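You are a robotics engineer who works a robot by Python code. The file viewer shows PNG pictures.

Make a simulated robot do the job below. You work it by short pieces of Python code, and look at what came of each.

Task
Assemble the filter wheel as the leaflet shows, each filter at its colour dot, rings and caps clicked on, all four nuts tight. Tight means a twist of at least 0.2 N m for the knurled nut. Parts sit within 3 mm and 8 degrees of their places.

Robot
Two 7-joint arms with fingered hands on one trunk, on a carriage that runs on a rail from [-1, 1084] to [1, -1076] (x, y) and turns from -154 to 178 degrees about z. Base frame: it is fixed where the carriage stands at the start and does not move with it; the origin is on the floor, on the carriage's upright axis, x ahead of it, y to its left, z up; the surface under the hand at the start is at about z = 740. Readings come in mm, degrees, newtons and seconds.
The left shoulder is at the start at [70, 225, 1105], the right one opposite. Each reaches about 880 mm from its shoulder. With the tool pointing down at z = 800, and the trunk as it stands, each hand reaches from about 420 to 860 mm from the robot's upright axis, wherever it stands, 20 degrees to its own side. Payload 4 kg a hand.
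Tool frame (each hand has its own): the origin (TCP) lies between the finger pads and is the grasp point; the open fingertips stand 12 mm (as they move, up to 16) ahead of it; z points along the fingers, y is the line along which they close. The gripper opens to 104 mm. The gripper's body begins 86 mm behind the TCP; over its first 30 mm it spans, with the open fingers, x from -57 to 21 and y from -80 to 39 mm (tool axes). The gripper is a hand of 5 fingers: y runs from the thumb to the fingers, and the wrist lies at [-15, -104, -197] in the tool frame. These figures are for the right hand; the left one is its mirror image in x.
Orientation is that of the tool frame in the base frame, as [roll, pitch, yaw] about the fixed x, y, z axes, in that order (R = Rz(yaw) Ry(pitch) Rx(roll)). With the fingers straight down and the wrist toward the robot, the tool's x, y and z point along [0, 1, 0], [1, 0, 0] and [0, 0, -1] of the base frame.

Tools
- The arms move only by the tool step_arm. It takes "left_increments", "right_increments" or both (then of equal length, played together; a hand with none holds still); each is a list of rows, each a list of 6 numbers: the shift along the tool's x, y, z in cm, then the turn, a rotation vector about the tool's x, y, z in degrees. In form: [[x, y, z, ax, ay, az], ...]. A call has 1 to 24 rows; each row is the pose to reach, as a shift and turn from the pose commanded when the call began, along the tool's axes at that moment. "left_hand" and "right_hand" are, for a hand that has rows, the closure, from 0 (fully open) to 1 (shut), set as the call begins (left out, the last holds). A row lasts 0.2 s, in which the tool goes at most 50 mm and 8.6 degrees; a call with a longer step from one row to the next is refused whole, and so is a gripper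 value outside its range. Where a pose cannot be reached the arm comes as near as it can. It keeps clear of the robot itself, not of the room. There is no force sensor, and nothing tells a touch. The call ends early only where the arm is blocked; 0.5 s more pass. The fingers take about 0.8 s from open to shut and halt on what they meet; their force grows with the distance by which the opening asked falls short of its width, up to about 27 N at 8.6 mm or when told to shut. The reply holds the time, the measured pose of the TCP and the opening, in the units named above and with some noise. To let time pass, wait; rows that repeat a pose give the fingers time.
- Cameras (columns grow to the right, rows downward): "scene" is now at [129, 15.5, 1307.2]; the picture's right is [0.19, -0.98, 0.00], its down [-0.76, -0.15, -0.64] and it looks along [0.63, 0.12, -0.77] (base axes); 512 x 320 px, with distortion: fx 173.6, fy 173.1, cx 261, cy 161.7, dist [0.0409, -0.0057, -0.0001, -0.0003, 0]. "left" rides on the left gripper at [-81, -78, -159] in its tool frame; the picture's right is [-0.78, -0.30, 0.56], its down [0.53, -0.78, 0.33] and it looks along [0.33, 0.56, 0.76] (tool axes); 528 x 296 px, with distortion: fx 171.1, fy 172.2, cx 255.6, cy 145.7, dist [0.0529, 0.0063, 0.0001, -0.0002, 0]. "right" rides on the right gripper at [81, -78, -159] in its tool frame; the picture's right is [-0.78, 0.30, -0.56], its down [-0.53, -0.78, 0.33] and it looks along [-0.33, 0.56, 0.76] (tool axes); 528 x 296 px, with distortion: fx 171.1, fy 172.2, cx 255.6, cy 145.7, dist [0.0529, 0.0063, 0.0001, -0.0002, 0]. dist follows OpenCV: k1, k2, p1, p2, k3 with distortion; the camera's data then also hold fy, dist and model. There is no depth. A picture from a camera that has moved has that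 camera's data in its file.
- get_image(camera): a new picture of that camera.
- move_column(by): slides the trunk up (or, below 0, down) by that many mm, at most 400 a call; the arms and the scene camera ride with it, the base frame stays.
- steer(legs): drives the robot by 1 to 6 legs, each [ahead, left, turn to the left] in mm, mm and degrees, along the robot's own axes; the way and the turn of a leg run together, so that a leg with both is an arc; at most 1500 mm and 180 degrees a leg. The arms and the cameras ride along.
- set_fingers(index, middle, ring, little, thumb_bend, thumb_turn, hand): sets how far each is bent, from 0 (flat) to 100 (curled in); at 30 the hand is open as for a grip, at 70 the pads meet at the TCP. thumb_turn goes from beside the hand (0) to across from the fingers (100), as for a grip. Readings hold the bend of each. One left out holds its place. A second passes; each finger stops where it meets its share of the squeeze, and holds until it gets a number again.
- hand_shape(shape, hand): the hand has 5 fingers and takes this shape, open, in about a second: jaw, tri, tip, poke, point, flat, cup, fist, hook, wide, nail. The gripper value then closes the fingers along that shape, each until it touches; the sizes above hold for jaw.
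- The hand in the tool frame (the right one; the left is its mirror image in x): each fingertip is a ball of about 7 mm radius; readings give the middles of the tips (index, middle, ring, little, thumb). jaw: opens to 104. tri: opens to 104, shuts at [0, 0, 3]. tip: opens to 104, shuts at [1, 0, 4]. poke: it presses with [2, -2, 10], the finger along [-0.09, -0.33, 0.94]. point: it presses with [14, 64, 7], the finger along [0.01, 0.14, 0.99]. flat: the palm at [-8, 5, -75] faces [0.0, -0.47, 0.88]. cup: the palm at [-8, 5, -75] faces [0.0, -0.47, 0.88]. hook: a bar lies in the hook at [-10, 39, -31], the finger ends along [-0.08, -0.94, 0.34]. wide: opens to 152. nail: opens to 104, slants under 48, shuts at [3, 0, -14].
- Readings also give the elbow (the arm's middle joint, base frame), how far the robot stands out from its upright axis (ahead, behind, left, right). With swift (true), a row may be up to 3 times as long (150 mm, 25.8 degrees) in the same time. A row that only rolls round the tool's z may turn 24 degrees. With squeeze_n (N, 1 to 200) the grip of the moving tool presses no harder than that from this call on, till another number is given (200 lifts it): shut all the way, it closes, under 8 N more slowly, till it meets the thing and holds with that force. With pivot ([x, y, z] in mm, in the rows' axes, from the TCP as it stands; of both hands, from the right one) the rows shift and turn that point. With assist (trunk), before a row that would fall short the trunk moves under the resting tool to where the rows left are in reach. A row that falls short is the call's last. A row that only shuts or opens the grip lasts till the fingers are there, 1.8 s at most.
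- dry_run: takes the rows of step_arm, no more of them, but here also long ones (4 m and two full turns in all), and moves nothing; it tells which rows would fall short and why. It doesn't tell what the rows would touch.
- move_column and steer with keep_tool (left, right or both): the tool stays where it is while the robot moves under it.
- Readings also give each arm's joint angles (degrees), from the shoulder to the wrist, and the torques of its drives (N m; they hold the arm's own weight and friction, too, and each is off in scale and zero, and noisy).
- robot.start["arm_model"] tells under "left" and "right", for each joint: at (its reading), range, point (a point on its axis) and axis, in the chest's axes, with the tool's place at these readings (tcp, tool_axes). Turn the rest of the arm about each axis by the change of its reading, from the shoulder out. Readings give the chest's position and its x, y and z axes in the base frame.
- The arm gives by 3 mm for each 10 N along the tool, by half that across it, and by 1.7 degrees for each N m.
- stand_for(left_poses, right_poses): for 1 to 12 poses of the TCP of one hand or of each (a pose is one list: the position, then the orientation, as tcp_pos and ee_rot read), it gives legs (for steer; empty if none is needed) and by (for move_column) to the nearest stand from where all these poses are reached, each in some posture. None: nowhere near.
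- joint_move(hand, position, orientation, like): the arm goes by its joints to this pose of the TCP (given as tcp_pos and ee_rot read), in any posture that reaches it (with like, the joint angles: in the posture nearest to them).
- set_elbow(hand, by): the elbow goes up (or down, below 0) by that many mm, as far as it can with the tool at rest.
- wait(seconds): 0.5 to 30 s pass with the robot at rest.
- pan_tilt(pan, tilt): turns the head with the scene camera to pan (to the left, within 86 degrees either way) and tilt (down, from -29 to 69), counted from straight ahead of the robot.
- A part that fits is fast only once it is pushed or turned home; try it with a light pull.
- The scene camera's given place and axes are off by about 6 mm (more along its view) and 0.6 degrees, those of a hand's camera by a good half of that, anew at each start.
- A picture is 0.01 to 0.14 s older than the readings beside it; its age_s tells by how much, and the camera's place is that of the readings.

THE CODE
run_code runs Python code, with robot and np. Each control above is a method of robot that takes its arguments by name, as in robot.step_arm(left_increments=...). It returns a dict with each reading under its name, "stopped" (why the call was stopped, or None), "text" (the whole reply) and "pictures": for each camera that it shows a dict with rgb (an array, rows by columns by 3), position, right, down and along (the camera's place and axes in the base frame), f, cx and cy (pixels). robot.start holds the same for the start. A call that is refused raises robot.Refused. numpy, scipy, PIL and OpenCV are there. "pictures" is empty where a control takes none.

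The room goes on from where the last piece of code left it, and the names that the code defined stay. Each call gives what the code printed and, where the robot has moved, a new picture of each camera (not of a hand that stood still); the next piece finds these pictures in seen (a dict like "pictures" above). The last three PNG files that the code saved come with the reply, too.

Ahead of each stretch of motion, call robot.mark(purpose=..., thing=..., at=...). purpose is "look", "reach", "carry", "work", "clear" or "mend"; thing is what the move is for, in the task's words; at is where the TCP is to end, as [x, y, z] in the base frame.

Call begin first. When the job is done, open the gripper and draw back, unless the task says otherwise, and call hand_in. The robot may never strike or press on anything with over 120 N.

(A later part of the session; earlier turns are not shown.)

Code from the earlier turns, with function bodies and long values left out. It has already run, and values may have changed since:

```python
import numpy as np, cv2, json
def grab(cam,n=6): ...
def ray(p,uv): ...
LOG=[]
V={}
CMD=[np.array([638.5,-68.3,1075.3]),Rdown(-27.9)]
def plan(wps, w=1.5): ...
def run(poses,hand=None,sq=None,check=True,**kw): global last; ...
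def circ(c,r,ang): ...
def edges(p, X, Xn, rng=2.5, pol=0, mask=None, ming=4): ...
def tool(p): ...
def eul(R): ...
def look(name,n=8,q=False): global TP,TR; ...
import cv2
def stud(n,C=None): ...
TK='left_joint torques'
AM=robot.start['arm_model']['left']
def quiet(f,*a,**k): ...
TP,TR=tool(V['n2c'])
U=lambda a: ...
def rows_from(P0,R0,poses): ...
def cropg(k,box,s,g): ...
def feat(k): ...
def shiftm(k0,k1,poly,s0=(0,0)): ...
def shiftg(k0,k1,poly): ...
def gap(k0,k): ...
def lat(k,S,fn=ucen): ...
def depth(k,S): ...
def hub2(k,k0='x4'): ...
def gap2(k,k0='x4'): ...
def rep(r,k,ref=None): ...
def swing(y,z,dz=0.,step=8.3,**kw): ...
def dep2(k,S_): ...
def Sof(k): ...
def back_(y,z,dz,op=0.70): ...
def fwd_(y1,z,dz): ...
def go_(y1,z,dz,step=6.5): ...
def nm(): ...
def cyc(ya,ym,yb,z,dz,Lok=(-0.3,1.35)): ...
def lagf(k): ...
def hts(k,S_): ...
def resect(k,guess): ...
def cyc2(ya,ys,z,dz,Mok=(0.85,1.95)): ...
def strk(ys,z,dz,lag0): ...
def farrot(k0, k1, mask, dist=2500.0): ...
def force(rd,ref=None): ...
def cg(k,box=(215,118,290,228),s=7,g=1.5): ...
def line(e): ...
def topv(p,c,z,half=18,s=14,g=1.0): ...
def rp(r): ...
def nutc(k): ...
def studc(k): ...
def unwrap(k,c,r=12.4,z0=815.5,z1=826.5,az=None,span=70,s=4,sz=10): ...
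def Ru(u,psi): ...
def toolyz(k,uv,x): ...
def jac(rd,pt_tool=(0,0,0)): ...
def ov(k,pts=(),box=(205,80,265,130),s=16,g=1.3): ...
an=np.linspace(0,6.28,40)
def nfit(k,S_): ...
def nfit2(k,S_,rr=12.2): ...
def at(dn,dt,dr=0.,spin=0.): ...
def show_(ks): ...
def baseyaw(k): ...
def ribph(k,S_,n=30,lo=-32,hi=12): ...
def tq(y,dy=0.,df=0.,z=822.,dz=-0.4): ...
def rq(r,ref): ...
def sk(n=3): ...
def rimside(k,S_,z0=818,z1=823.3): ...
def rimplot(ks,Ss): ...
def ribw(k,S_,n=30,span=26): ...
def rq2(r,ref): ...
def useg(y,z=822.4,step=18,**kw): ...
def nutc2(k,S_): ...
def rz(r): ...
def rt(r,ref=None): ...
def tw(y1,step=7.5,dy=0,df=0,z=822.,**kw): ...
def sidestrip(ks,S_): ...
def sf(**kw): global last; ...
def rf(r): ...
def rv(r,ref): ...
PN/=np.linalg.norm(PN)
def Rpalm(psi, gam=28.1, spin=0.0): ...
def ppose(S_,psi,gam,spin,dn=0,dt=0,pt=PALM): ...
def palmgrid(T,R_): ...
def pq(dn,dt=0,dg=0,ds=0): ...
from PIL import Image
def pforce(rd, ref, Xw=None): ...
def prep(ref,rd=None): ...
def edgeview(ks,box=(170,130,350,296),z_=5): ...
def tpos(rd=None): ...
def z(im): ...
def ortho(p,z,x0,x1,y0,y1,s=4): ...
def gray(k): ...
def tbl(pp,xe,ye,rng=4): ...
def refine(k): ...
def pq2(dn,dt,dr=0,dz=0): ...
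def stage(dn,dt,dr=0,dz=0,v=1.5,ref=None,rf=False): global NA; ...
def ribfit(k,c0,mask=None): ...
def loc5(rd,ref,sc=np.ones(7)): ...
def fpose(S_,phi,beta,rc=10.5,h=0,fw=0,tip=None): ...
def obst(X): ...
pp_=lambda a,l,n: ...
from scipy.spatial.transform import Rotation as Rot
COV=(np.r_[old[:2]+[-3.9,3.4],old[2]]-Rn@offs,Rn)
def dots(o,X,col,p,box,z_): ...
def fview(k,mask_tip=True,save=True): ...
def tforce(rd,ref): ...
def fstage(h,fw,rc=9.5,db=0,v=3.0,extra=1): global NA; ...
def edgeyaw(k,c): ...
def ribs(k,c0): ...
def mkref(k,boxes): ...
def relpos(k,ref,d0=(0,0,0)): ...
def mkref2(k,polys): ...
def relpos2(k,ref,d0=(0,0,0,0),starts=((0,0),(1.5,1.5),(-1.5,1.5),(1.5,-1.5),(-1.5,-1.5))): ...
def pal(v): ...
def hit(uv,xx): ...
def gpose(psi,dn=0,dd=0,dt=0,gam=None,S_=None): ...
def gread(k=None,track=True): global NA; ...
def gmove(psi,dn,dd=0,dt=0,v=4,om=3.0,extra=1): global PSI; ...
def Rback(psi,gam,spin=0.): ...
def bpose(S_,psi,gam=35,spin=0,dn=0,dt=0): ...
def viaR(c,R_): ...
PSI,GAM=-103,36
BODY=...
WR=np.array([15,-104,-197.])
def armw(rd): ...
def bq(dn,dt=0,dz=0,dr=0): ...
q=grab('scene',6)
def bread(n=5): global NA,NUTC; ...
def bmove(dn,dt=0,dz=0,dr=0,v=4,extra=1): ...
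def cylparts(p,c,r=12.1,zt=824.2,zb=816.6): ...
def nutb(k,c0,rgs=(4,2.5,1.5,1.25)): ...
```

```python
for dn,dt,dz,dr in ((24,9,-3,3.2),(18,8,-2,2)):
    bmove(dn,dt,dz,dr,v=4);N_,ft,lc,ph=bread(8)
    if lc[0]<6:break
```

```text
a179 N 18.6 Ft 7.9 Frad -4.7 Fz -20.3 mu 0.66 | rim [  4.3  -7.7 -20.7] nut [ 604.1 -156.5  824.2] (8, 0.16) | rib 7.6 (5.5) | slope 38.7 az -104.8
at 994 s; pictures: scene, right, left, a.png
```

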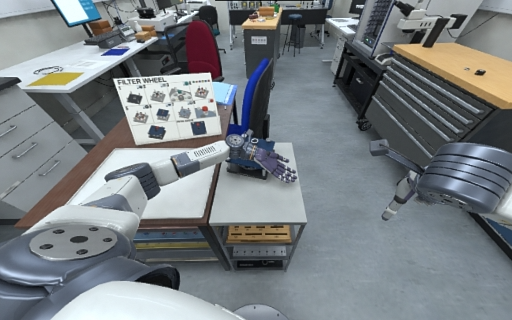

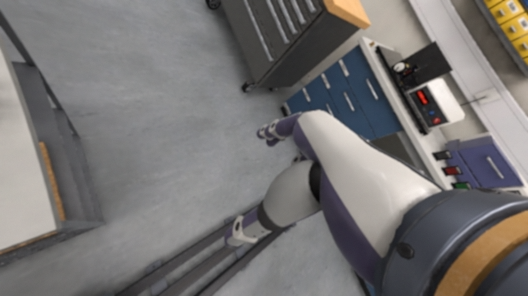

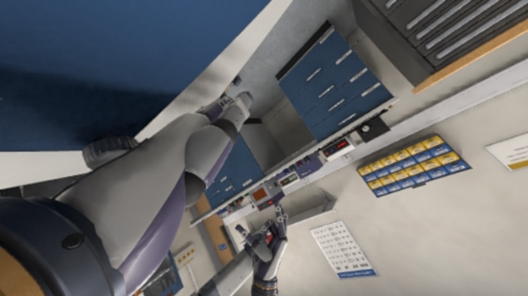

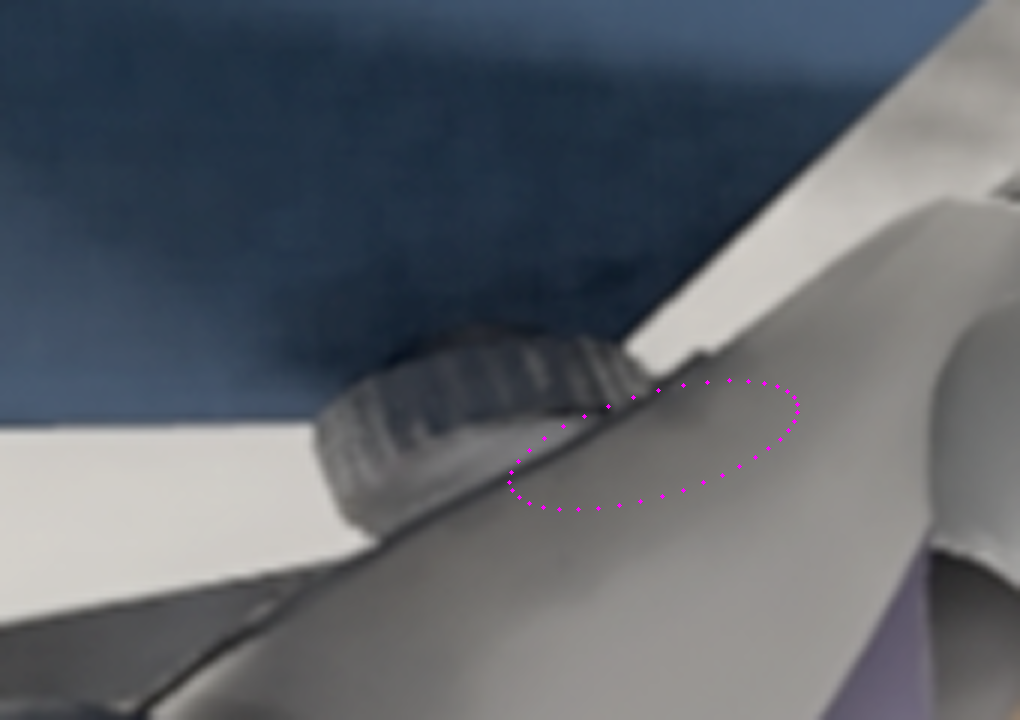

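```python
last=robot.wait(seconds=0.6);NUTC=np.array([604.7,-154.7,824.6]);bread(8);print(last['left_tcp_pos'],last['left_ee_rot'],CMD[0])
```

```text
a180 N 19.4 Ft 6.5 Frad -3.9 Fz -21.8 mu 0.65 | rim [  3.2  -9.2 -21.9] nut [ 605.6 -154.8  824.2] (8, 0.16) | rib 3.1 (5.6) | slope 38.6 az -104.8
[591.3, -254.1, 869.9] [-66.7, 0.8, 166.2] [ 589.73 -250.55  859.59]
at 995 s; pictures: scene, a.png
```

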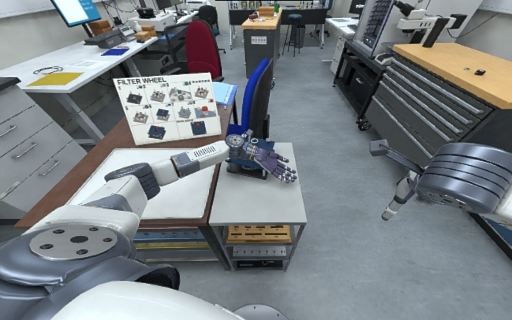

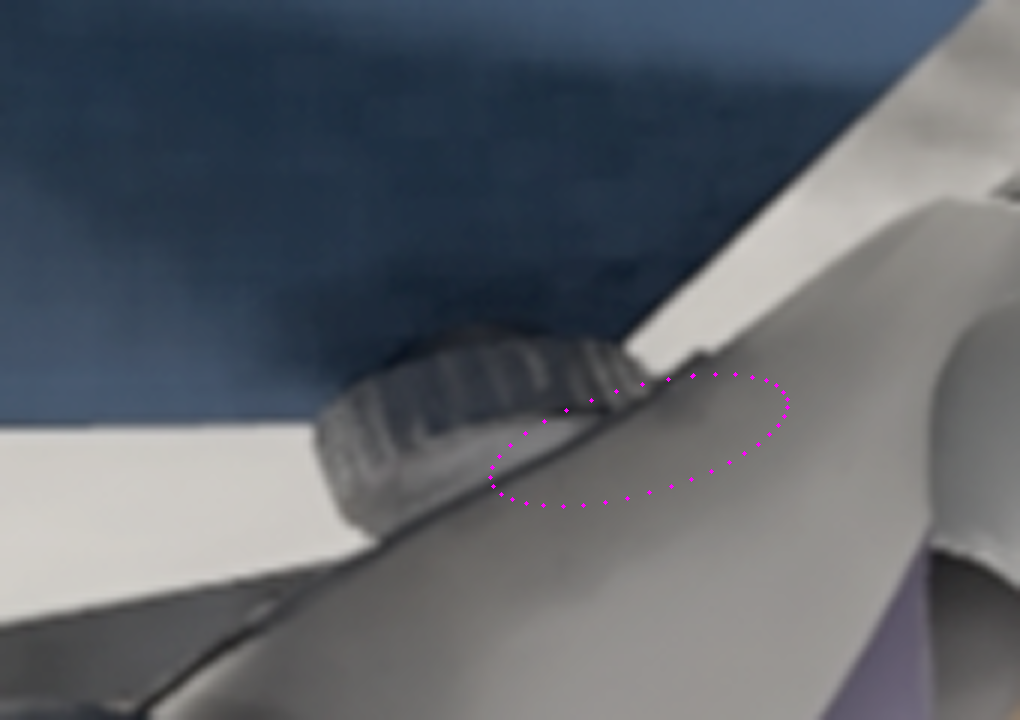

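```python
k='a180';T_,R_=tool(V[k]);c0=T_+R_@pp_(11,-12.4,-26.6)-12*U(PSI);print(c0)
c,info,ph,amp,h,p,a0=nutb(k,c0);print(c.round(1),info,'%.1f %.1f'%(ph,amp),pal(R_.T@(c+12*U(PSI)-T_)));NUTC=c
q2=grab('scene',8)
z=lambda im:cv2.resize(im[135:200,215:305],None,fx=10,fy=10,interpolation=cv2.INTER_CUBIC)
Image.fromarray(np.concatenate([z(q['rgb']),z(q2['rgb'])],1)).save('/tmp/b.png')
im=V[k]['rgb'][0:200,0:260];o=cv2.resize((255*(im/255.)**0.7).astype(np.uint8),None,fx=5,fy=5,interpolation=cv2.INTER_CUBIC);dots(o,circ(np.r_[c[:2],824.3],12.2,an),(255,0,255),p,(0,0),5)
for k2,cc in (('a178',None),('a180',c)):
    cc,_,_,_,_,p2,_=nutb(k2,np.array([604.7,-154.7,824.6]) if cc is None else cc)
    yw=-12
    for it in range(3):
        X=np.array([np.r_[cc[:2],811]+11*U(270+yw)+s_*U(yw) for s_ in np.linspace(12,70,40)]);e,n,ok=edges(p2,X,X+U(270+yw),6,1,None,4)
        r=ray(p2,e[ok]);W=p2['position']+r*((811-p2['position'][2])/r[:,2])[:,None];a=np.polyfit(W[:,0],W[:,1],1);yw=np.degrees(np.arctan(a[0]))
    print(k2,ok.sum(),'yaw %.1f'%yw)
Image.fromarray(o).save('/tmp/a.png')
```

```text
[ 599.33 -147.68  822.42]
[ 600.7 -146.1  823.5] (46, 0.15) 3.0 6.9 [ 10.1 -14.5 -26.9]
a178 40 yaw -12.5
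a180 40 yaw -15.4
at 995 s; pictures: b.png, a.png
```

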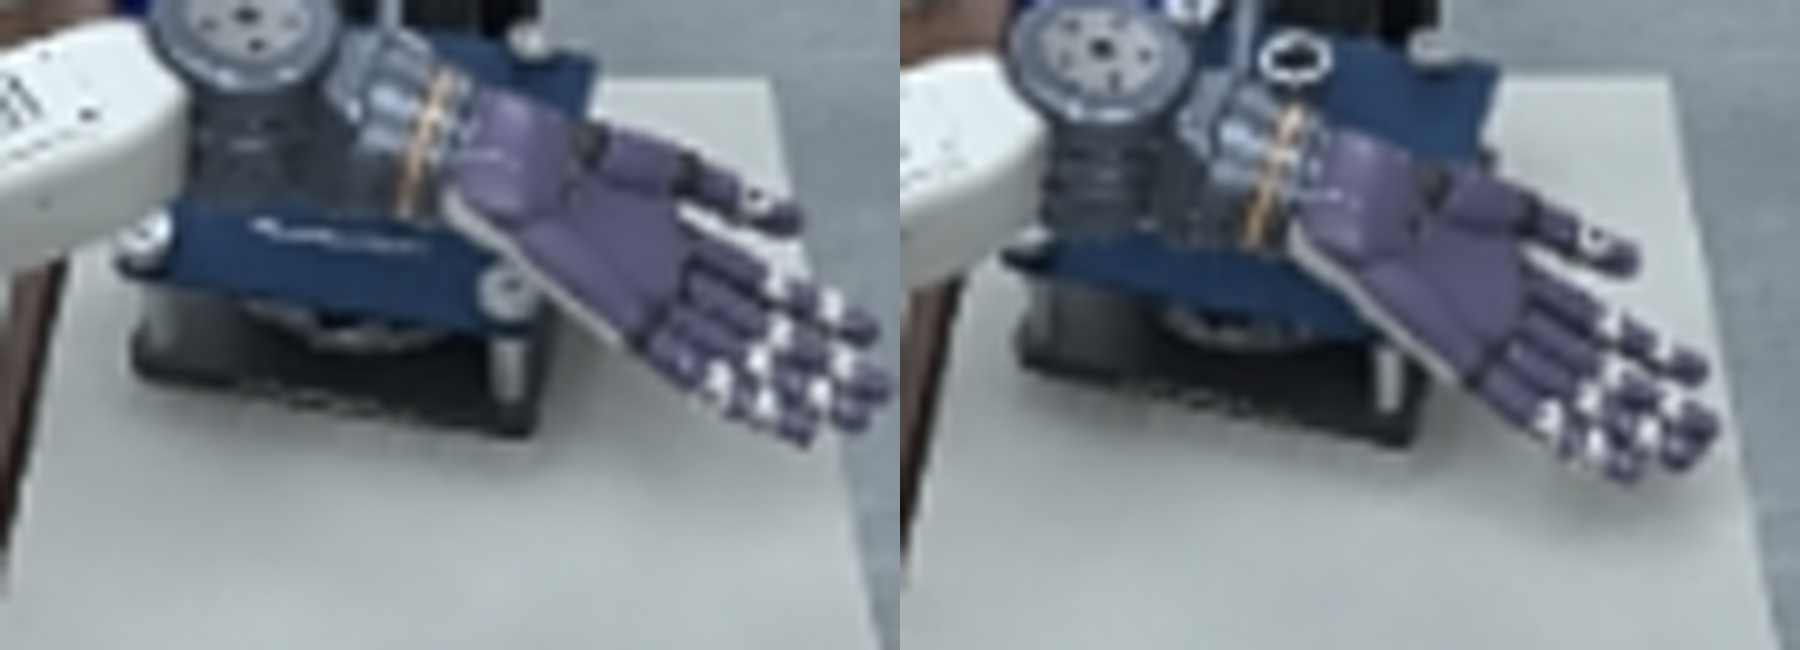

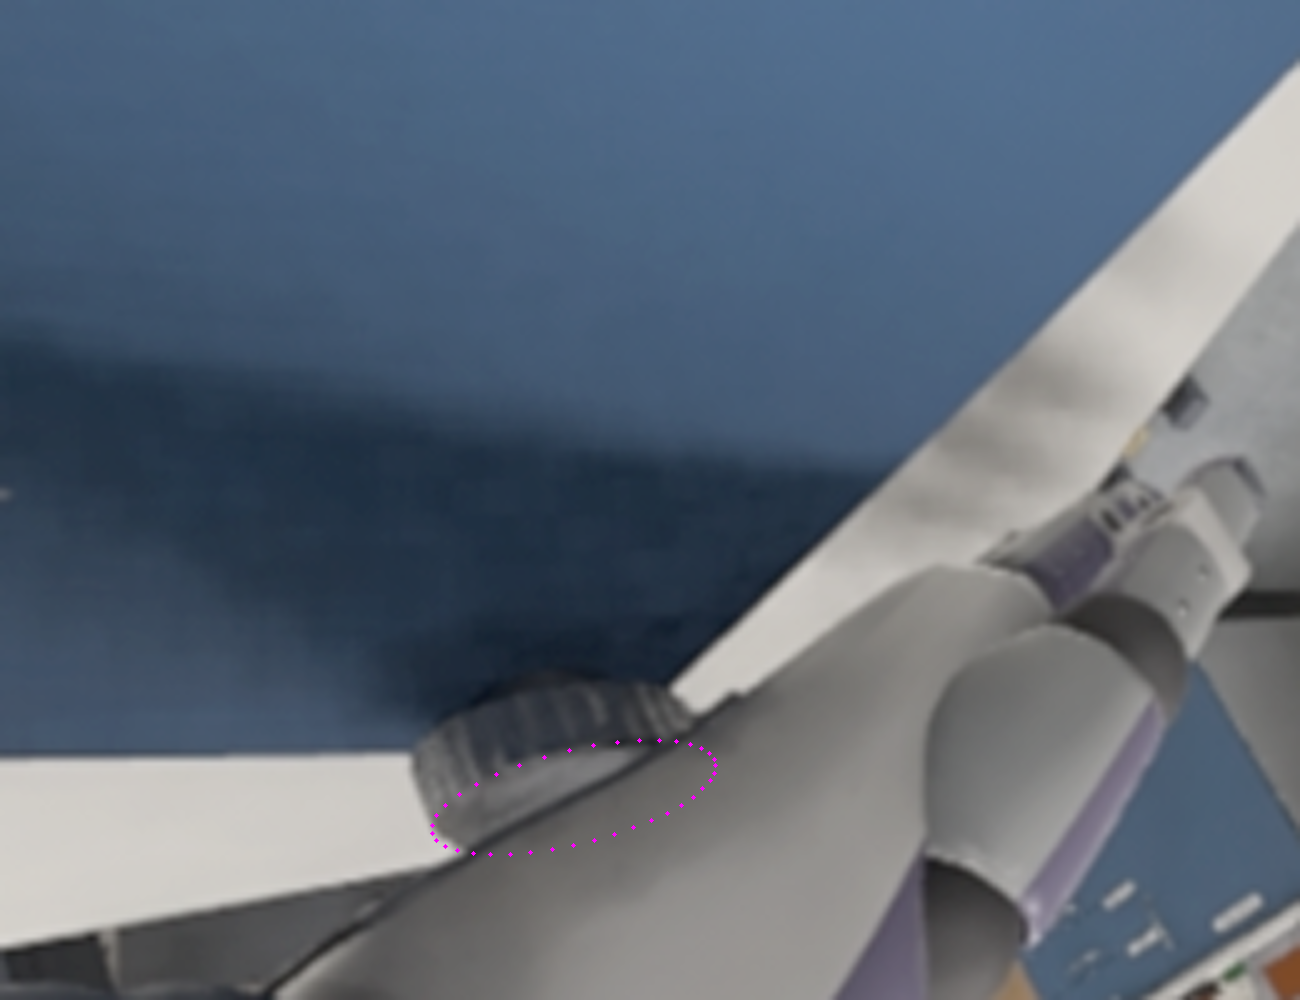

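```python
def shiftcov(n,dxy,dyaw):
    global COV
    old=stud(n);Rn=Rot.from_euler('z',dyaw,degrees=True).as_matrix()@COV[1];offs=COV[1].T@(old-COV[0]);COV=(np.r_[old[:2]+dxy,old[2]]-Rn@offs,Rn)
    print(COV[0].round(1),eul(COV[1]).round(1),{n:stud(n)[:2].round(1).tolist() for n in('NL','NR','FL','FR')})
shiftcov('NR',np.array([-4.0+0.8,8.6+0.6]),-2.9)
DP=pp_(10,-12,-27)
for nme,ps in (('FR',-15),('FL',-15),('NL',75)):
    S_=stud(nme);poses=[bpose(S_,ps,39,0,-25),bpose(S_,ps,39,0,0),bpose(S_,ps,39,0,35,16)]
    print(nme,robot.dry_run(left_increments=rows_from(CMD[0],CMD[1],poses))['text'][:230].replace('\n',' '))
    print('   ',robot.stand_for(left_poses=[list(map(float,np.r_[P_,eul(R_)])) for P_,R_ in poses])['text'].replace('\n',' '),'wrist',(poses[1][0]+poses[1][1]@WR).round(0))
al=[bpose(stud(n),ps,39,0,dn,dt) for n,ps in (('FR',-15),('FL',-15),('NL',75)) for dn,dt in((-25,0),(0,0),(35,16))]
print(robot.stand_for(left_poses=[list(map(float,np.r_[P_,eul(R_)])) for P_,R_ in al])['text'])
print(AM['point'],AM['at'])
```

```text
[691.6 -92.5 810.2] [  0.   0. -15.] {'NL': [638.0, -0.3], 'NR': [599.0, -146.4], 'FL': [779.5, -57.1], 'FR': [749.7, -168.2]}
FR every row is in reach left fingertips at the last pose, as now bent (base frame): [[849.0, -180.0, 747.0], [850.0, -204.0, 739.0], [838.0, -223.0, 745.0], [812.0, -240.0, 761.0], [821.0, -144.0, 775.0]]
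    legs: [[11.1, -20.6, 0.0]] by: -100.0 wrist [ 638. -135.  891.]
FL every row is in reach left fingertips at the last pose, as now bent (base frame): [[879.0, -69.0, 747.0], [880.0, -93.0, 739.0], [868.0, -112.0, 745.0], [842.0, -129.0, 761.0], [850.0, -32.0, 775.0]]
    legs: [] by: -100.0 wrist [668. -24. 891.]
NL every row is in reach left fingertips at the last pose, as now bent (base frame): [[650.0, 99.0, 747.0], [675.0, 100.0, 739.0], [693.0, 88.0, 745.0], [710.0, 62.0, 761.0], [614.0, 71.0, 775.0]]
    legs: [] by: -100.0 wrist [ 605. -112.  891.]
legs: [[11.1, -20.6, 0.0]]
by: -100.0
[[70.0, 155.0, 0.0], [70.0, 225.0, 0.0], [134.3, 296.7, -33.6], [296.7, 460.2, -96.5], [353.5, 433.3, -13.2], [441.0, 349.8, 167.7], [474.1, 349.8, 123.8]] [62.46, 44.65, -15.36, 106.81, 53.17, -114.95, 25.03]
at 995 s; pictures: scene
```

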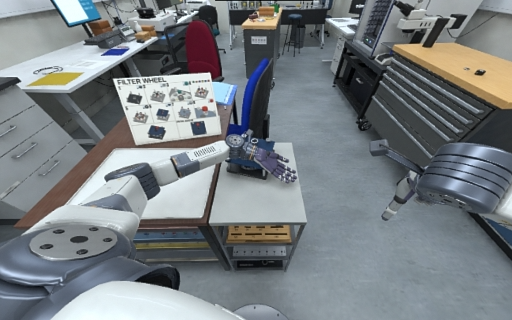

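```python
def wclear(P_,R_):
    w=P_+R_@WR;t=np.linspace(0,6.28,12);return obst(np.r_[w+np.c_[38*np.cos(t),38*np.sin(t),np.full(12,-46)],[w-[0,0,46]]]).min()
def clr(pl):return [round(float(min(obst(BODY[[i for i in range(len(BODY)) if i not in(13,14)]]@R_.T+P_).min(),wclear(P_,R_)))) for P_,R_ in pl]
Pa=np.array(last['left_tcp_pos']);Ra=CMD[1].copy();up_=Ra@PN
S=stud('FR')[:2];PSI,GAM=-15,39
Sm=(stud('NR')[:2]+S)/2
Pm,Rm=bpose(Sm,-60,38,0,-25);Ph,Rh=bq(-20)
wp=[(Pa+2*up_,Ra,8),(Pa+25*up_+[0,0,12],Ra,14),(Pm+[0,0,30],Rm,35,7.5),(Ph+[0,0,18],Rh,35,7.5),(Ph,Rh,12)]
pl=plan(wp);print(clr(pl))
robot.mark(purpose='reach',thing='far-right knurled nut',at=[float(v) for v in bq(0)[0]])
if min(clr(pl)[4:])>14:
    run(pl+[pl[-1]]*2);REF={k:v for k,v in last.items() if k!='pictures'};NUTC=np.r_[S,824.3];bread(8)
    axw,ptw=armw(last);print(last['left_joint angles'],last['left_elbow'],ptw[5].round(0),axw[5].round(2))
```

```text
[0, 2, 12, 25, 31, 26, 24, 27, 31, 26, 20, 18, 15, 14, 12, 21, 30, 27, 23]
at 995 s; pictures: none, as the robot has not moved
```

```python
wp=[(Pa+2*up_,Ra,8),(Pa+25*up_+[0,0,15],Ra,14),(Pm+[0,0,48],Rm,35,7.5),(Ph+[0,0,32],Rh,35,7.5),(Ph,Rh,14)]
pl=plan(wp);print(clr(pl))
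if min(clr(pl)[4:])>19:
    run(pl+[pl[-1]]*2);REF={k:v for k,v in last.items() if k!='pictures'};NUTC=np.r_[S,824.3];bread(8)
    axw,ptw=armw(last);print(last['left_joint angles'],last['left_elbow'],ptw[5].round(0),axw[5].round(2))
```

```text
[0, 2, 12, 25, 33, 31, 32, 37, 44, 40, 38, 35, 32, 30, 26, 28, 34, 33, 27, 23]
t 1000.4 tcp [ 867.9 -181.7  887.6] yaw -15.4 rot [-67.2, 0.0, -105.4] cmd [ 868.37 -181.34  887.06] w 0.0  
a181 N 0.0 Ft 0.0 Frad 0.0 Fz 0.0 mu 0.00 | rim [  9.2 -13.2 -46.4] nut [ 749.8 -167.3  826.2] (86, 0.17) | rib 11.7 (2.4) | slope 39.1 az -15.4
[35.6, -5.5, 18.4, 70.5, -8.7, -27.5, 173.4] [339.6, -64.1, 849.3] [ 650. -137.  907.] [-0.24 -0.97  0.11]
at 1000 s; pictures: scene, left, a.png
```

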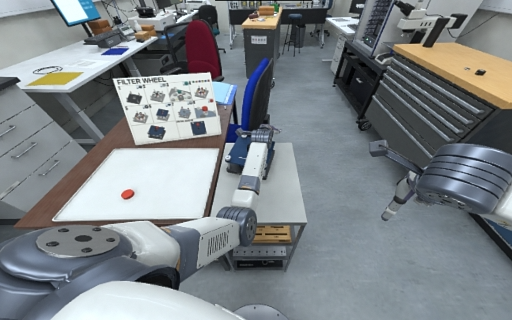

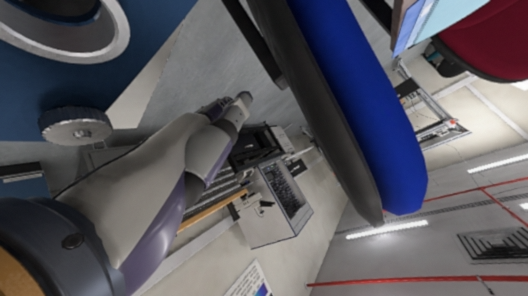

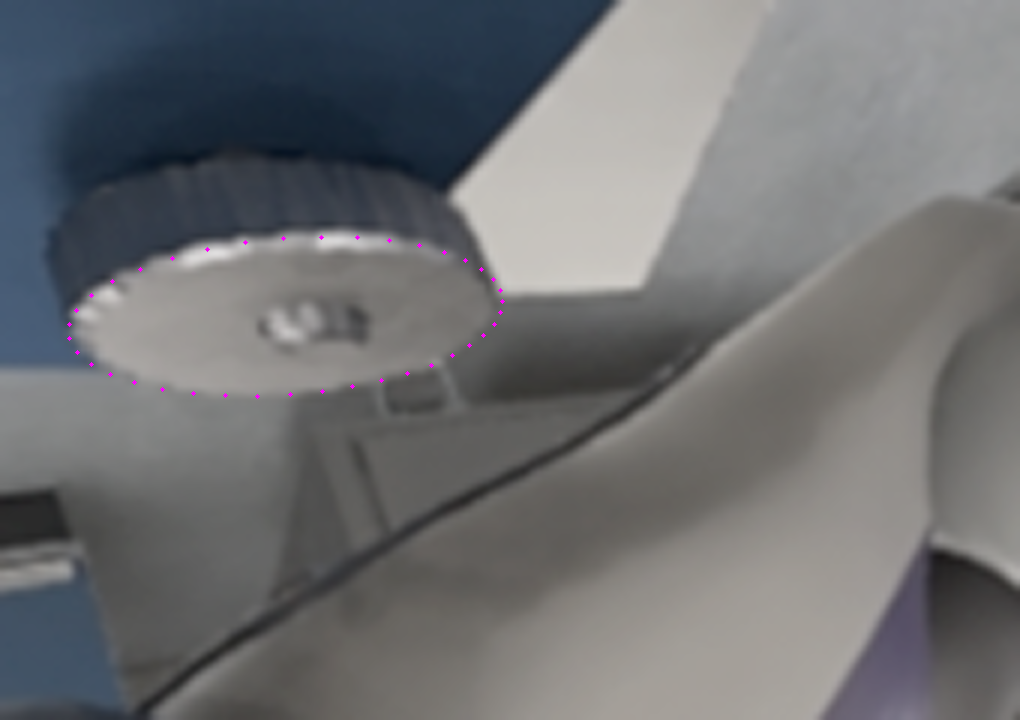

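```python
robot.mark(purpose='work',thing='far-right knurled nut',at=[float(v) for v in bq(0,-9)[0]])
quiet(run,plan([(*bq(-5,-9),8),(*bq(7,-9),4)],w=1)+[bq(7,-9)]);NUTC[2]=824.6;N_,ft,lc,ph=bread(8)
if 3<N_<20:bmove(29,-7,-3,3,v=5);bread(8)
```

```text
a182 N 11.3 Ft -0.1 Frad -8.6 Fz -7.6 mu 0.17 | rim [ 20.3 -10.4 -27.6] nut [ 749.8 -168.9  825. ] (38, 0.19) | rib 11.1 (5.5) | slope 38.8 az -14.8
a183 N 44.1 Ft 6.3 Frad -32.9 Fz -30.0 mu 0.20 | rim [ 18.6 -11.6 -27.1] nut [ 750.8 -166.1  825.3] (38, 0.16) | rib 1.6 (2.1) | slope 38.8 az -13.2
at 1004 s; pictures: scene, left, a.png
```

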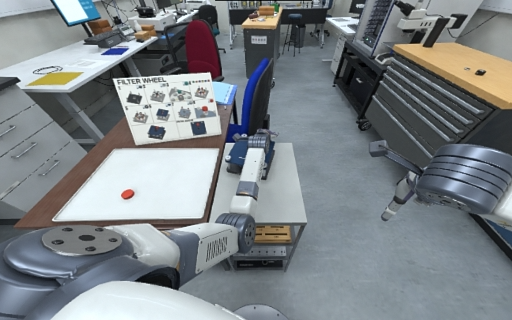

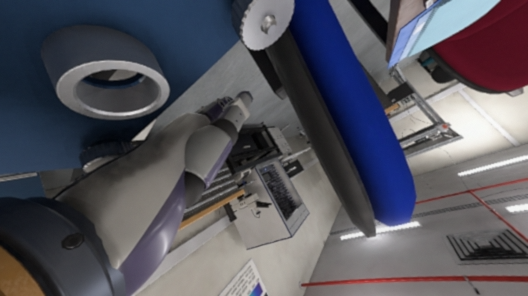

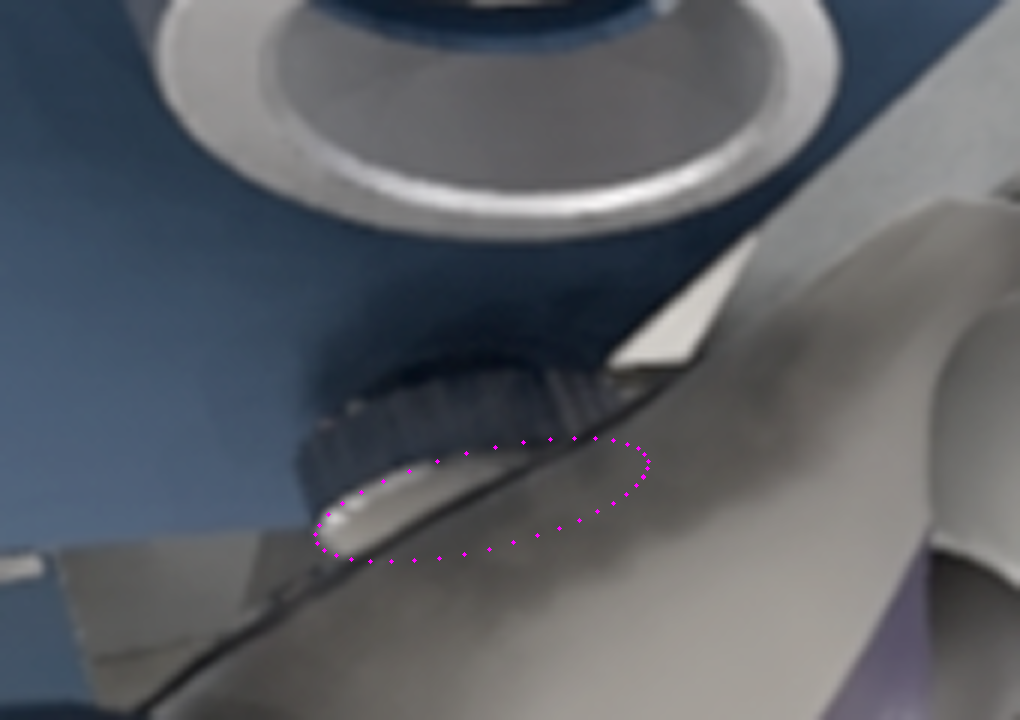

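```python
bmove(29,-5,-12,6,v=4);N_,ft,lc,ph=bread(10)
if 35<N_<62:bmove(29,-1,-13,6.5,v=2.5);bread(10)
```

```text
a184 N 47.7 Ft 9.6 Frad -27.1 Fz -39.4 mu 0.21 | rim [ 17.6 -12.4 -26.9] nut [ 749.9 -166.9  825.5] (36, 0.2) | rib 0.9 (3.3) | slope 40.3 az -13.4
a185 N 48.8 Ft 13.0 Frad -28.9 Fz -39.3 mu 0.27 | rim [ 18.3 -11.8 -27. ] nut [ 750.3 -165.9  825.1] (33, 0.12) | rib 11.8 (3.5) | slope 40.6 az -14.0
at 1006 s; pictures: scene, left, a.png
```

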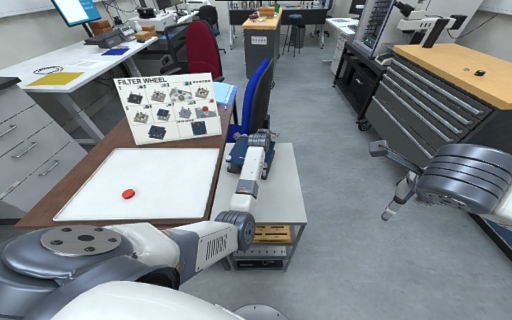

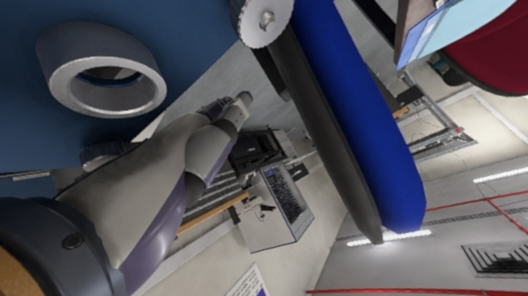

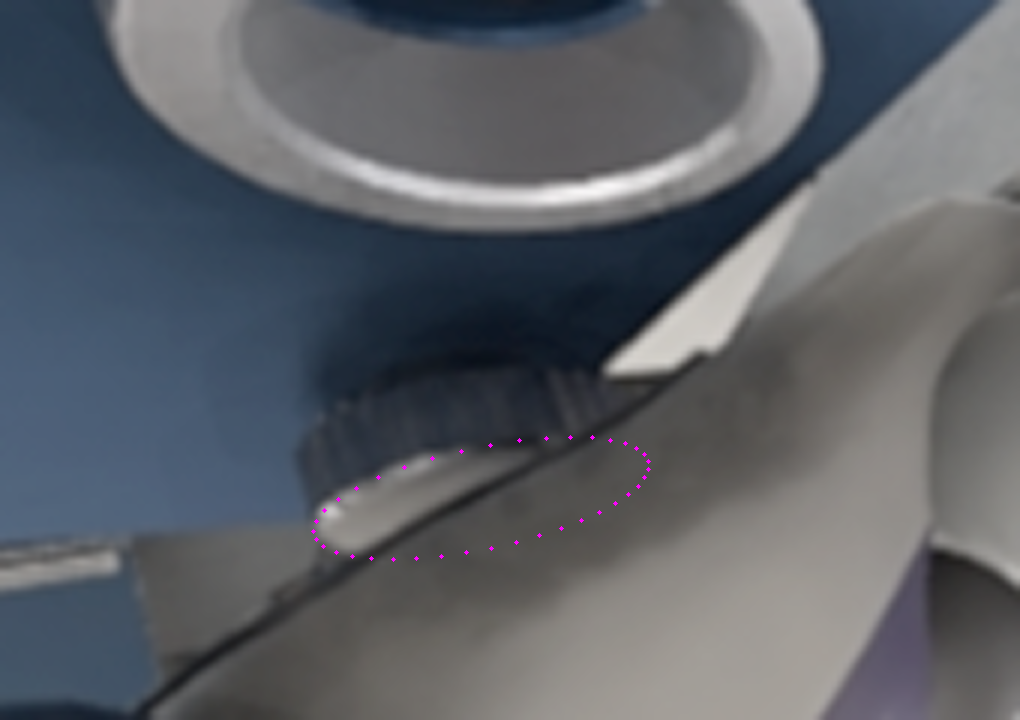

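```python
for dt,dz,dr in ((3,-18,10.5),(7,-21,13),(10.5,-23,14.5)):
    bmove(29,dt,dz,dr,v=3);N_,ft,lc,ph=bread(10)
    if ft>24.5 or lc[0]<13 or N_>62:break
```

```text
a186 N 42.8 Ft 14.9 Frad -15.5 Fz -43.3 mu 0.52 | rim [ 16.2 -13.1 -26.8] nut [ 750.2 -168.3  825. ] (37, 0.19) | rib 0.0 (4.1) | slope 40.8 az -15.4
a187 N 41.3 Ft 15.5 Frad -14.0 Fz -42.5 mu 0.56 | rim [ 11.7 -16.4 -26.3] nut [ 750.  -166.5  824.5] (35, 0.12) | rib 11.6 (5.3) | slope 40.5 az -15.5
at 1008 s; pictures: scene, left, a.png
```

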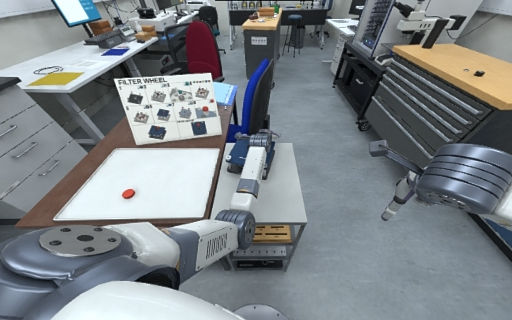

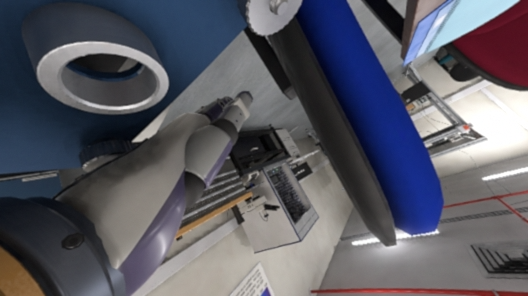

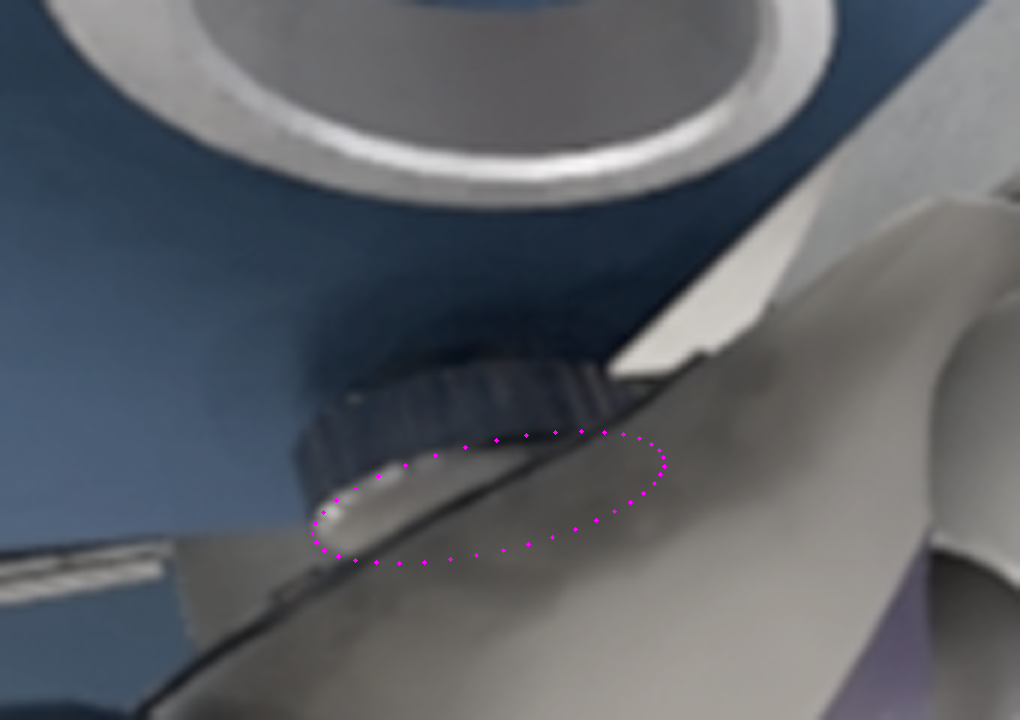

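```python
for dt,dz,dr in ((9,-29,7),(12.5,-30.5,7.5),(15.5,-31.5,8)):
    bmove(29,dt,dz,dr,v=3.5);N_,ft,lc,ph=bread(10)
    if ft>23.5 or lc[0]<6 or N_>68:break
```

```text
Traceback (most recent call last):
  File "code618", line 2, in <module>
    bmove(29,dt,dz,dr,v=3.5);N_,ft,lc,ph=bread(10)
    ~~~~~^^^^^^^^^^^^^^^^^^^
  File "code603", line 21, in bmove
    q_=bq(dn,dt,dz,dr);quiet(run,plan([(*q_,v)],w=1)+[q_]*extra)
                       ~~~~~^^^^^^^^^^^^^^^^^^^^^^^^^^^^^^^^^^^^
  File "code258", line 3, in quiet
    with contextlib.redirect_stdout(io.StringIO()):return f(*a,**k)
                                                          ~^^^^^^^^
  File "code10", line 36, in run
    print(r['text']); raise Exception('stopped')
                      ^^^^^^^^^^^^^^^^^^^^^^^^^^
Exception: stopped
at 1009 s; pictures: scene, right, left
```

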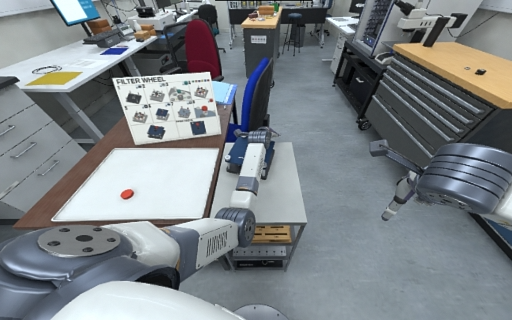

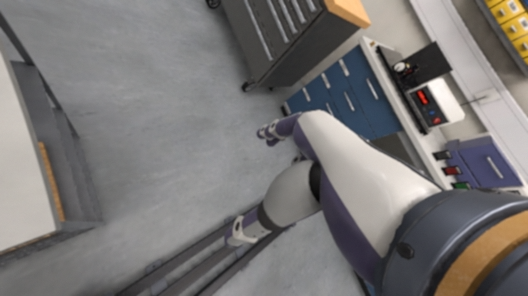

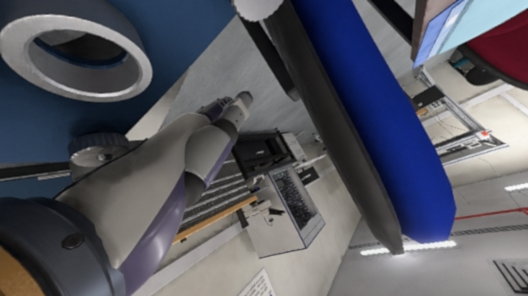

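```python
print(last['text']);print(last['stopped']);print(CMD[0])
bread(8)
for L_ in LOG[-8:]:print(L_['r']['time_s'],np.round(np.array(L_['r']['left_tcp_pos'])-L_['cmd'][0],1),np.linalg.norm(np.array(L_['r']['left_tcp_pos'])-L_['cmd'][0]).round(1),L_['r'][TK])
```

```text
time_s: 1009.2
left_tcp_pos: [862.7, -181.9, 862.0]
left_ee_rot: [-70.0, -0.8, -106.7]
left_gripper_width: 0.0
left_shape: flat
left_bend: [0.0, 0.0, 0.0, 0.0, 70.0, 0.0]
left_fingertips: [[-12.2, 96.2, -24.0], [11.2, 106.1, -20.4], [32.2, 98.1, -24.0], [55.5, 75.0, -36.7], [-39.7, 56.2, -47.2]]
left_joint angles: [34.1, -5.5, 19.3, 71.1, -4.3, -29.5, 169.4]
left_joint torques: [15.38, -0.41, -0.54, 6.54, 0.04, 0.64, 0.13]
left_elbow: [336.3, -62.7, 846.3]
right_tcp_pos: [367.3, -468.8, 939.9]
right_ee_rot: [-179.9, 0.0, 41.8]
right_gripper_width: 104.1
right_shape: tri
right_bend: [30.0, 30.0, 95.0, 96.0, 30.0, 97.0]
right_fingertips: [[9.0, 59.4, 4.0], [-8.9, 59.1, 4.5], [-25.7, -7.5, -54.4], [-36.3, -9.0, -61.8], [0.7, -58.9, 2.7]]
right_joint angles: [84.7, 41.6, -79.9, 126.2, -126.3, 104.9, -82.9]
right_joint torques: [15.29, 1.13, 6.97, -0.28, -0.44, 0.29, 0.06]
right_elbow: [93.4, -649.8, 1093.7]
left joints allow a turn about the tool's z of: [10.0, -100.0]
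trunk travel left (down, up): [-613.0, 327.0]
robot x, y, heading: [0.2, -114.2, -27.8]
stands out: [827.0, 774.0, 1308.0, 1107.0]
chest position: [0.5, -111.3, 1116.1]
chest axes: [[0.8837, -0.468, -0.0018], [0.468, 0.8837, 0.0002], [0.0015, -0.001, 1.0]]
head pan, tilt: [28.0, 46.0]
stopped in row 5 (left hand): the arm was blocked; the commanded pose is now the measured one
stopped in row 5 (left hand): the arm was blocked; the commanded pose is now the measured one
[ 843.02 -183.87  819.98]
a188 N 2.4 Ft 0.9 Frad -3.2 Fz -0.4 mu 0.77 | rim [ 15.7 -17.8 -27. ] nut [ 748.7 -171.5  824. ] (26, 0.15) | rib 8.4 (0.8) | slope 41.9 az -15.8
1000.4 [-0.5 -0.4  0.5] 0.8 [15.9, 0.23, -0.21, 6.96, 0.01, 1.18, 0.07]
1002.1 [ 4.7 -1.1  8. ] 9.4 [8.5, -1.35, 0.88, 3.55, -0.31, -0.45, 0.02]
1003.6 [14.5  0.2 26.6] 30.3 [-11.03, -9.1, 1.19, -7.29, -0.28, -5.33, -0.19]
1004.7 [13.6  2.1 32.4] 35.2 [-15.08, -9.52, 0.12, -11.68, -0.04, -6.3, -0.23]
1005.6 [13.5  5.  33.3] 36.3 [-15.64, -11.74, -1.15, -12.07, 0.34, -6.47, -0.15]
1006.7 [12.5  4.9 37.7] 40.0 [-14.06, -12.22, -1.79, -13.61, 0.4, -5.88, -0.01]
1007.6 [10.8  4.9 37.6] 39.4 [-13.44, -12.16, -2.3, -13.29, 0.59, -5.57, -0.01]
1009.2 [19.7  2.  42. ] 46.4 [15.38, -0.41, -0.54, 6.54, 0.04, 0.64, 0.13]
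at 1009 s; pictures: a.png
```

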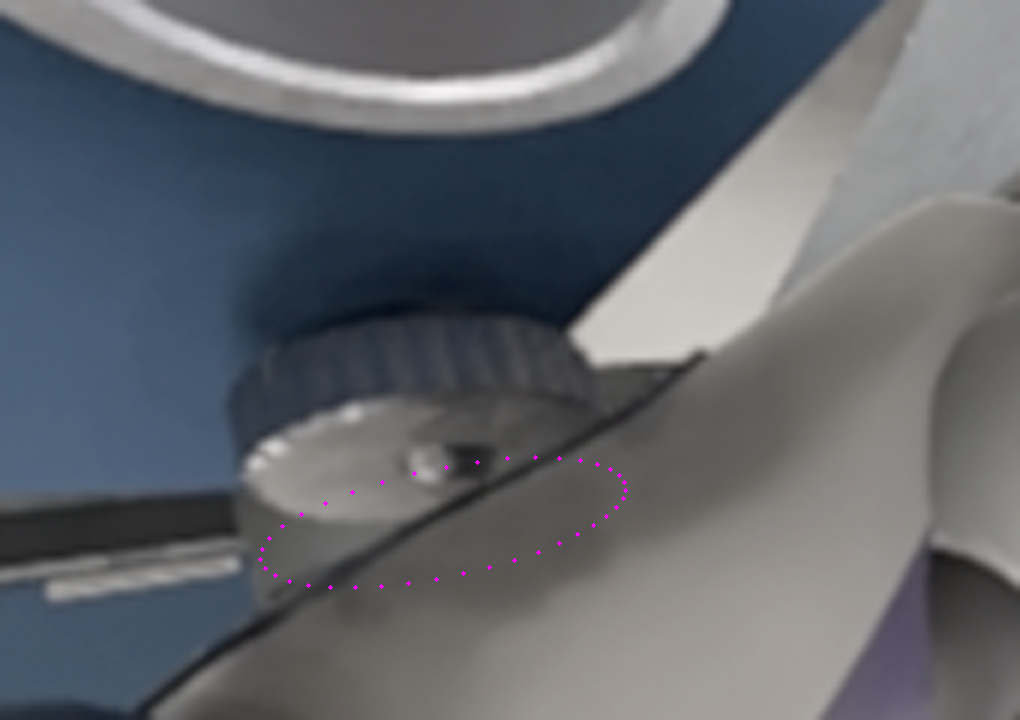

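```python
last=robot.wait(seconds=0.5);k='a189';NA=190;look(k,10,True)
Rr=Rot.from_euler('xyz',last['left_ee_rot'],degrees=True).as_matrix();print(TP.round(1),last['left_tcp_pos'],eul(TR).round(1),last['left_ee_rot'])
NUTC=np.array([750,-167,824.8]);c,info,ph,amp,h,p,a0=nutb(k,NUTC,rgs=(6,4,2.5,1.5,1.25));print(c.round(1),info,'%.1f %.1f'%(ph,amp),pal(TR.T@(c+12*U(PSI)-TP)));print(pforce(last,REF)[0].round(1))
im=V[k]['rgb'][80:200,30:200];o=cv2.resize((255*(im/255.)**0.7).astype(np.uint8),None,fx=6,fy=6,interpolation=cv2.INTER_CUBIC);dots(o,circ(np.r_[c[:2],824.3],12.2,an),(255,0,255),p,(30,80),6);Image.fromarray(o).save('/tmp/a.png')
```

```text
[ 863.1 -179.3  865.3] [863.0, -179.7, 865.1] [ -68.    -0.6 -106.2] [-68.0, -0.6, -106.1]
[ 750.  -167.4  824.6] (38, 0.11) 11.6 6.2 [ 11.4 -19.6 -26.9]
[ 2.4 -2.2 -2.6]
at 1010 s; pictures: scene, left, a.png
```

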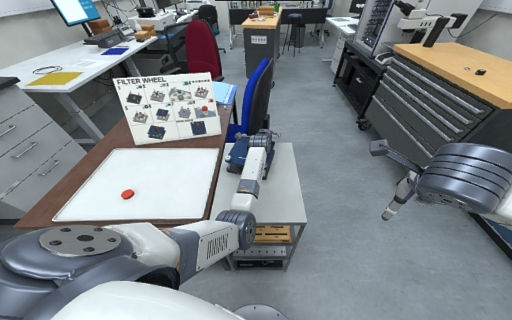

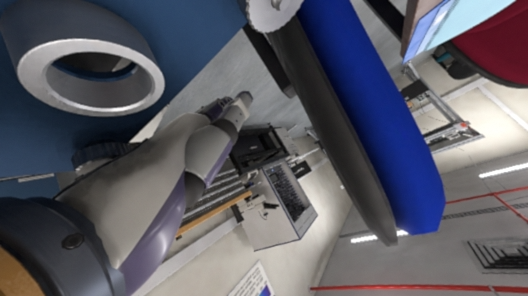

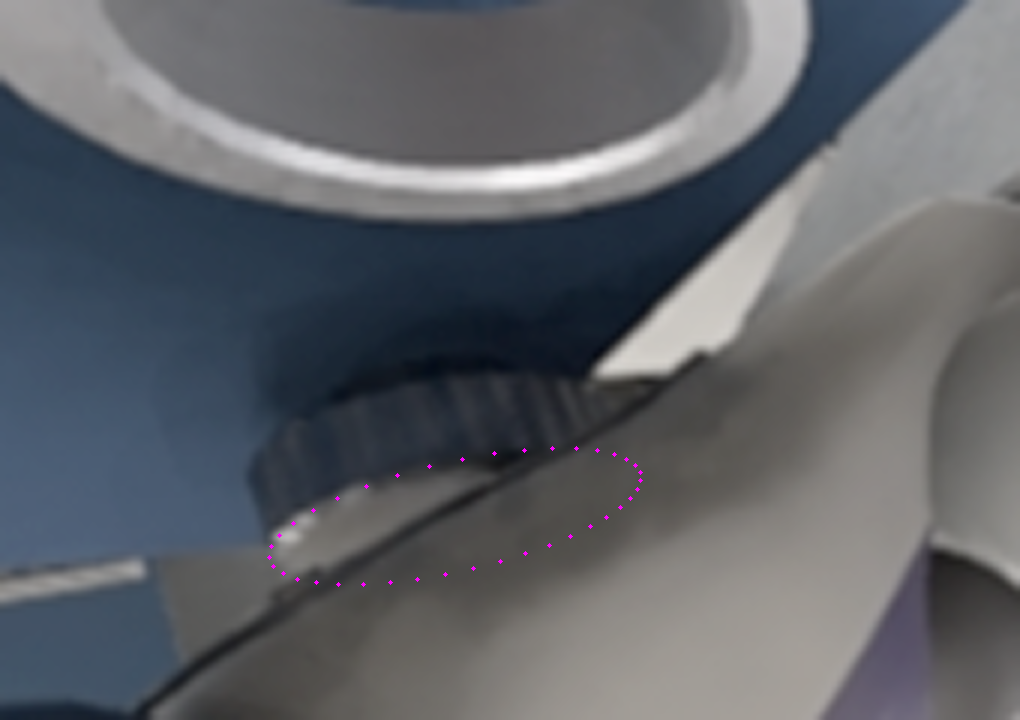

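```python
CMD[0]=TP+[0,0,-1.5];CMD[1]=TR.copy();P0,R0=TP.copy(),TR.copy();NUTC=c.copy()
def cmove(drad,dz,dt,v=4):
    q_=(P0+drad*U(PSI)+[0,0,dz]+dt*U(PSI-90),R0);quiet(run,plan([(*q_,v)],w=1)+[q_]);print('   give %.1f'%np.linalg.norm(np.array(last['left_tcp_pos'])-CMD[0]),end=' ')
    return bread(10)
robot.mark(purpose='work',thing='far-right knurled nut',at=[float(v) for v in P0])
N_,ft,lc,ph=cmove(-11.5,-36,8,6)
if ft<21 and lc[0]>7:N_,ft,lc,ph=cmove(-11.5,-37,12,2.5)
```

```text
give 33.3 a190 N 48.5 Ft 11.6 Frad -29.2 Fz -39.1 mu 0.27 | rim [ 10.  -20.4 -26.2] nut [ 749.6 -165.9  824.9] (37, 0.18) | rib 11.8 (7.7) | slope 42.4 az -15.6
   give 36.5 a191 N 46.9 Ft 18.0 Frad -27.6 Fz -38.8 mu 0.42 | rim [ 10.4 -19.9 -26.3] nut [ 750.5 -166.2  825.1] (38, 0.15) | rib 11.2 (7.3) | slope 42.1 az -16.5
at 1013 s; pictures: scene, left, a.png
```

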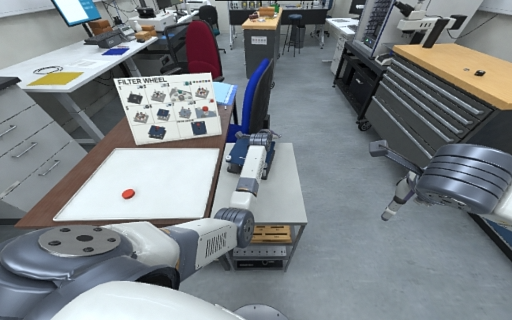

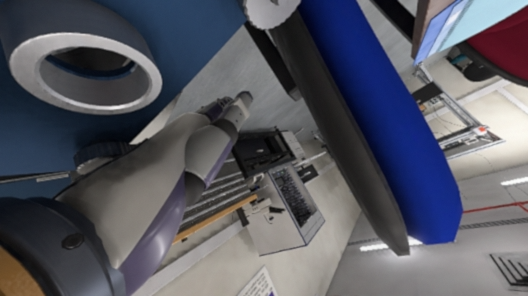

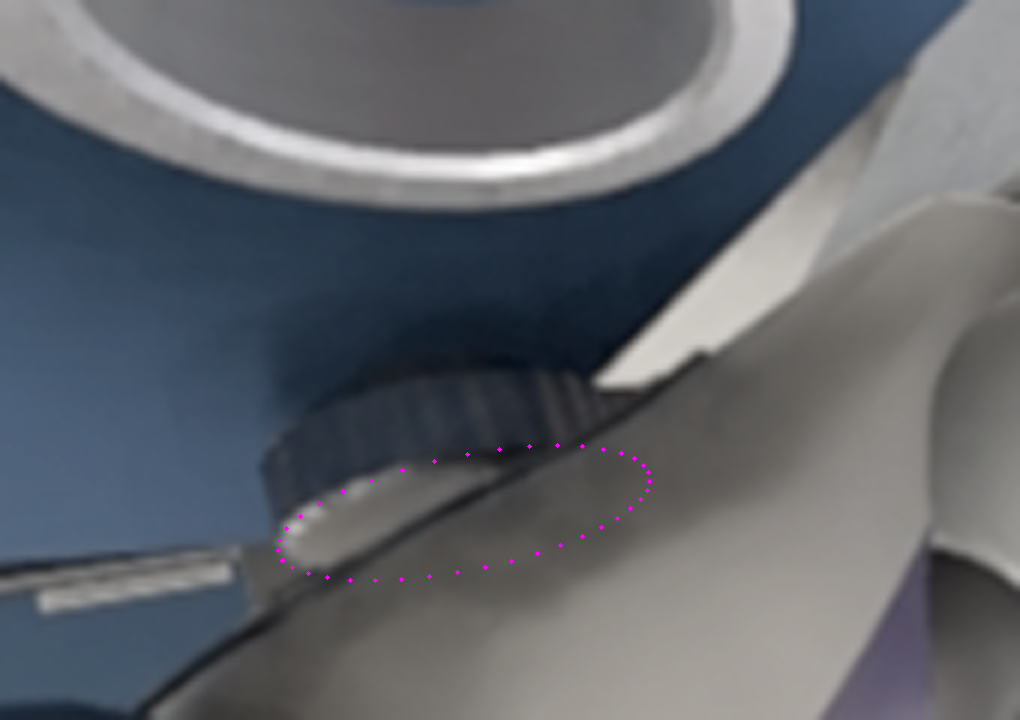

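```python
N_,ft,lc,ph=cmove(-11.5,-40,14.8,2.5)
```

```text
give 41.2 a192 N 47.2 Ft 21.6 Frad -26.0 Fz -41.0 mu 0.52 | rim [ 11.6 -18.9 -26.5] nut [ 751.1 -168.4  825.2] (35, 0.2) | rib 9.8 (6.8) | slope 41.6 az -17.8
at 1014 s; pictures: scene, a.png
```

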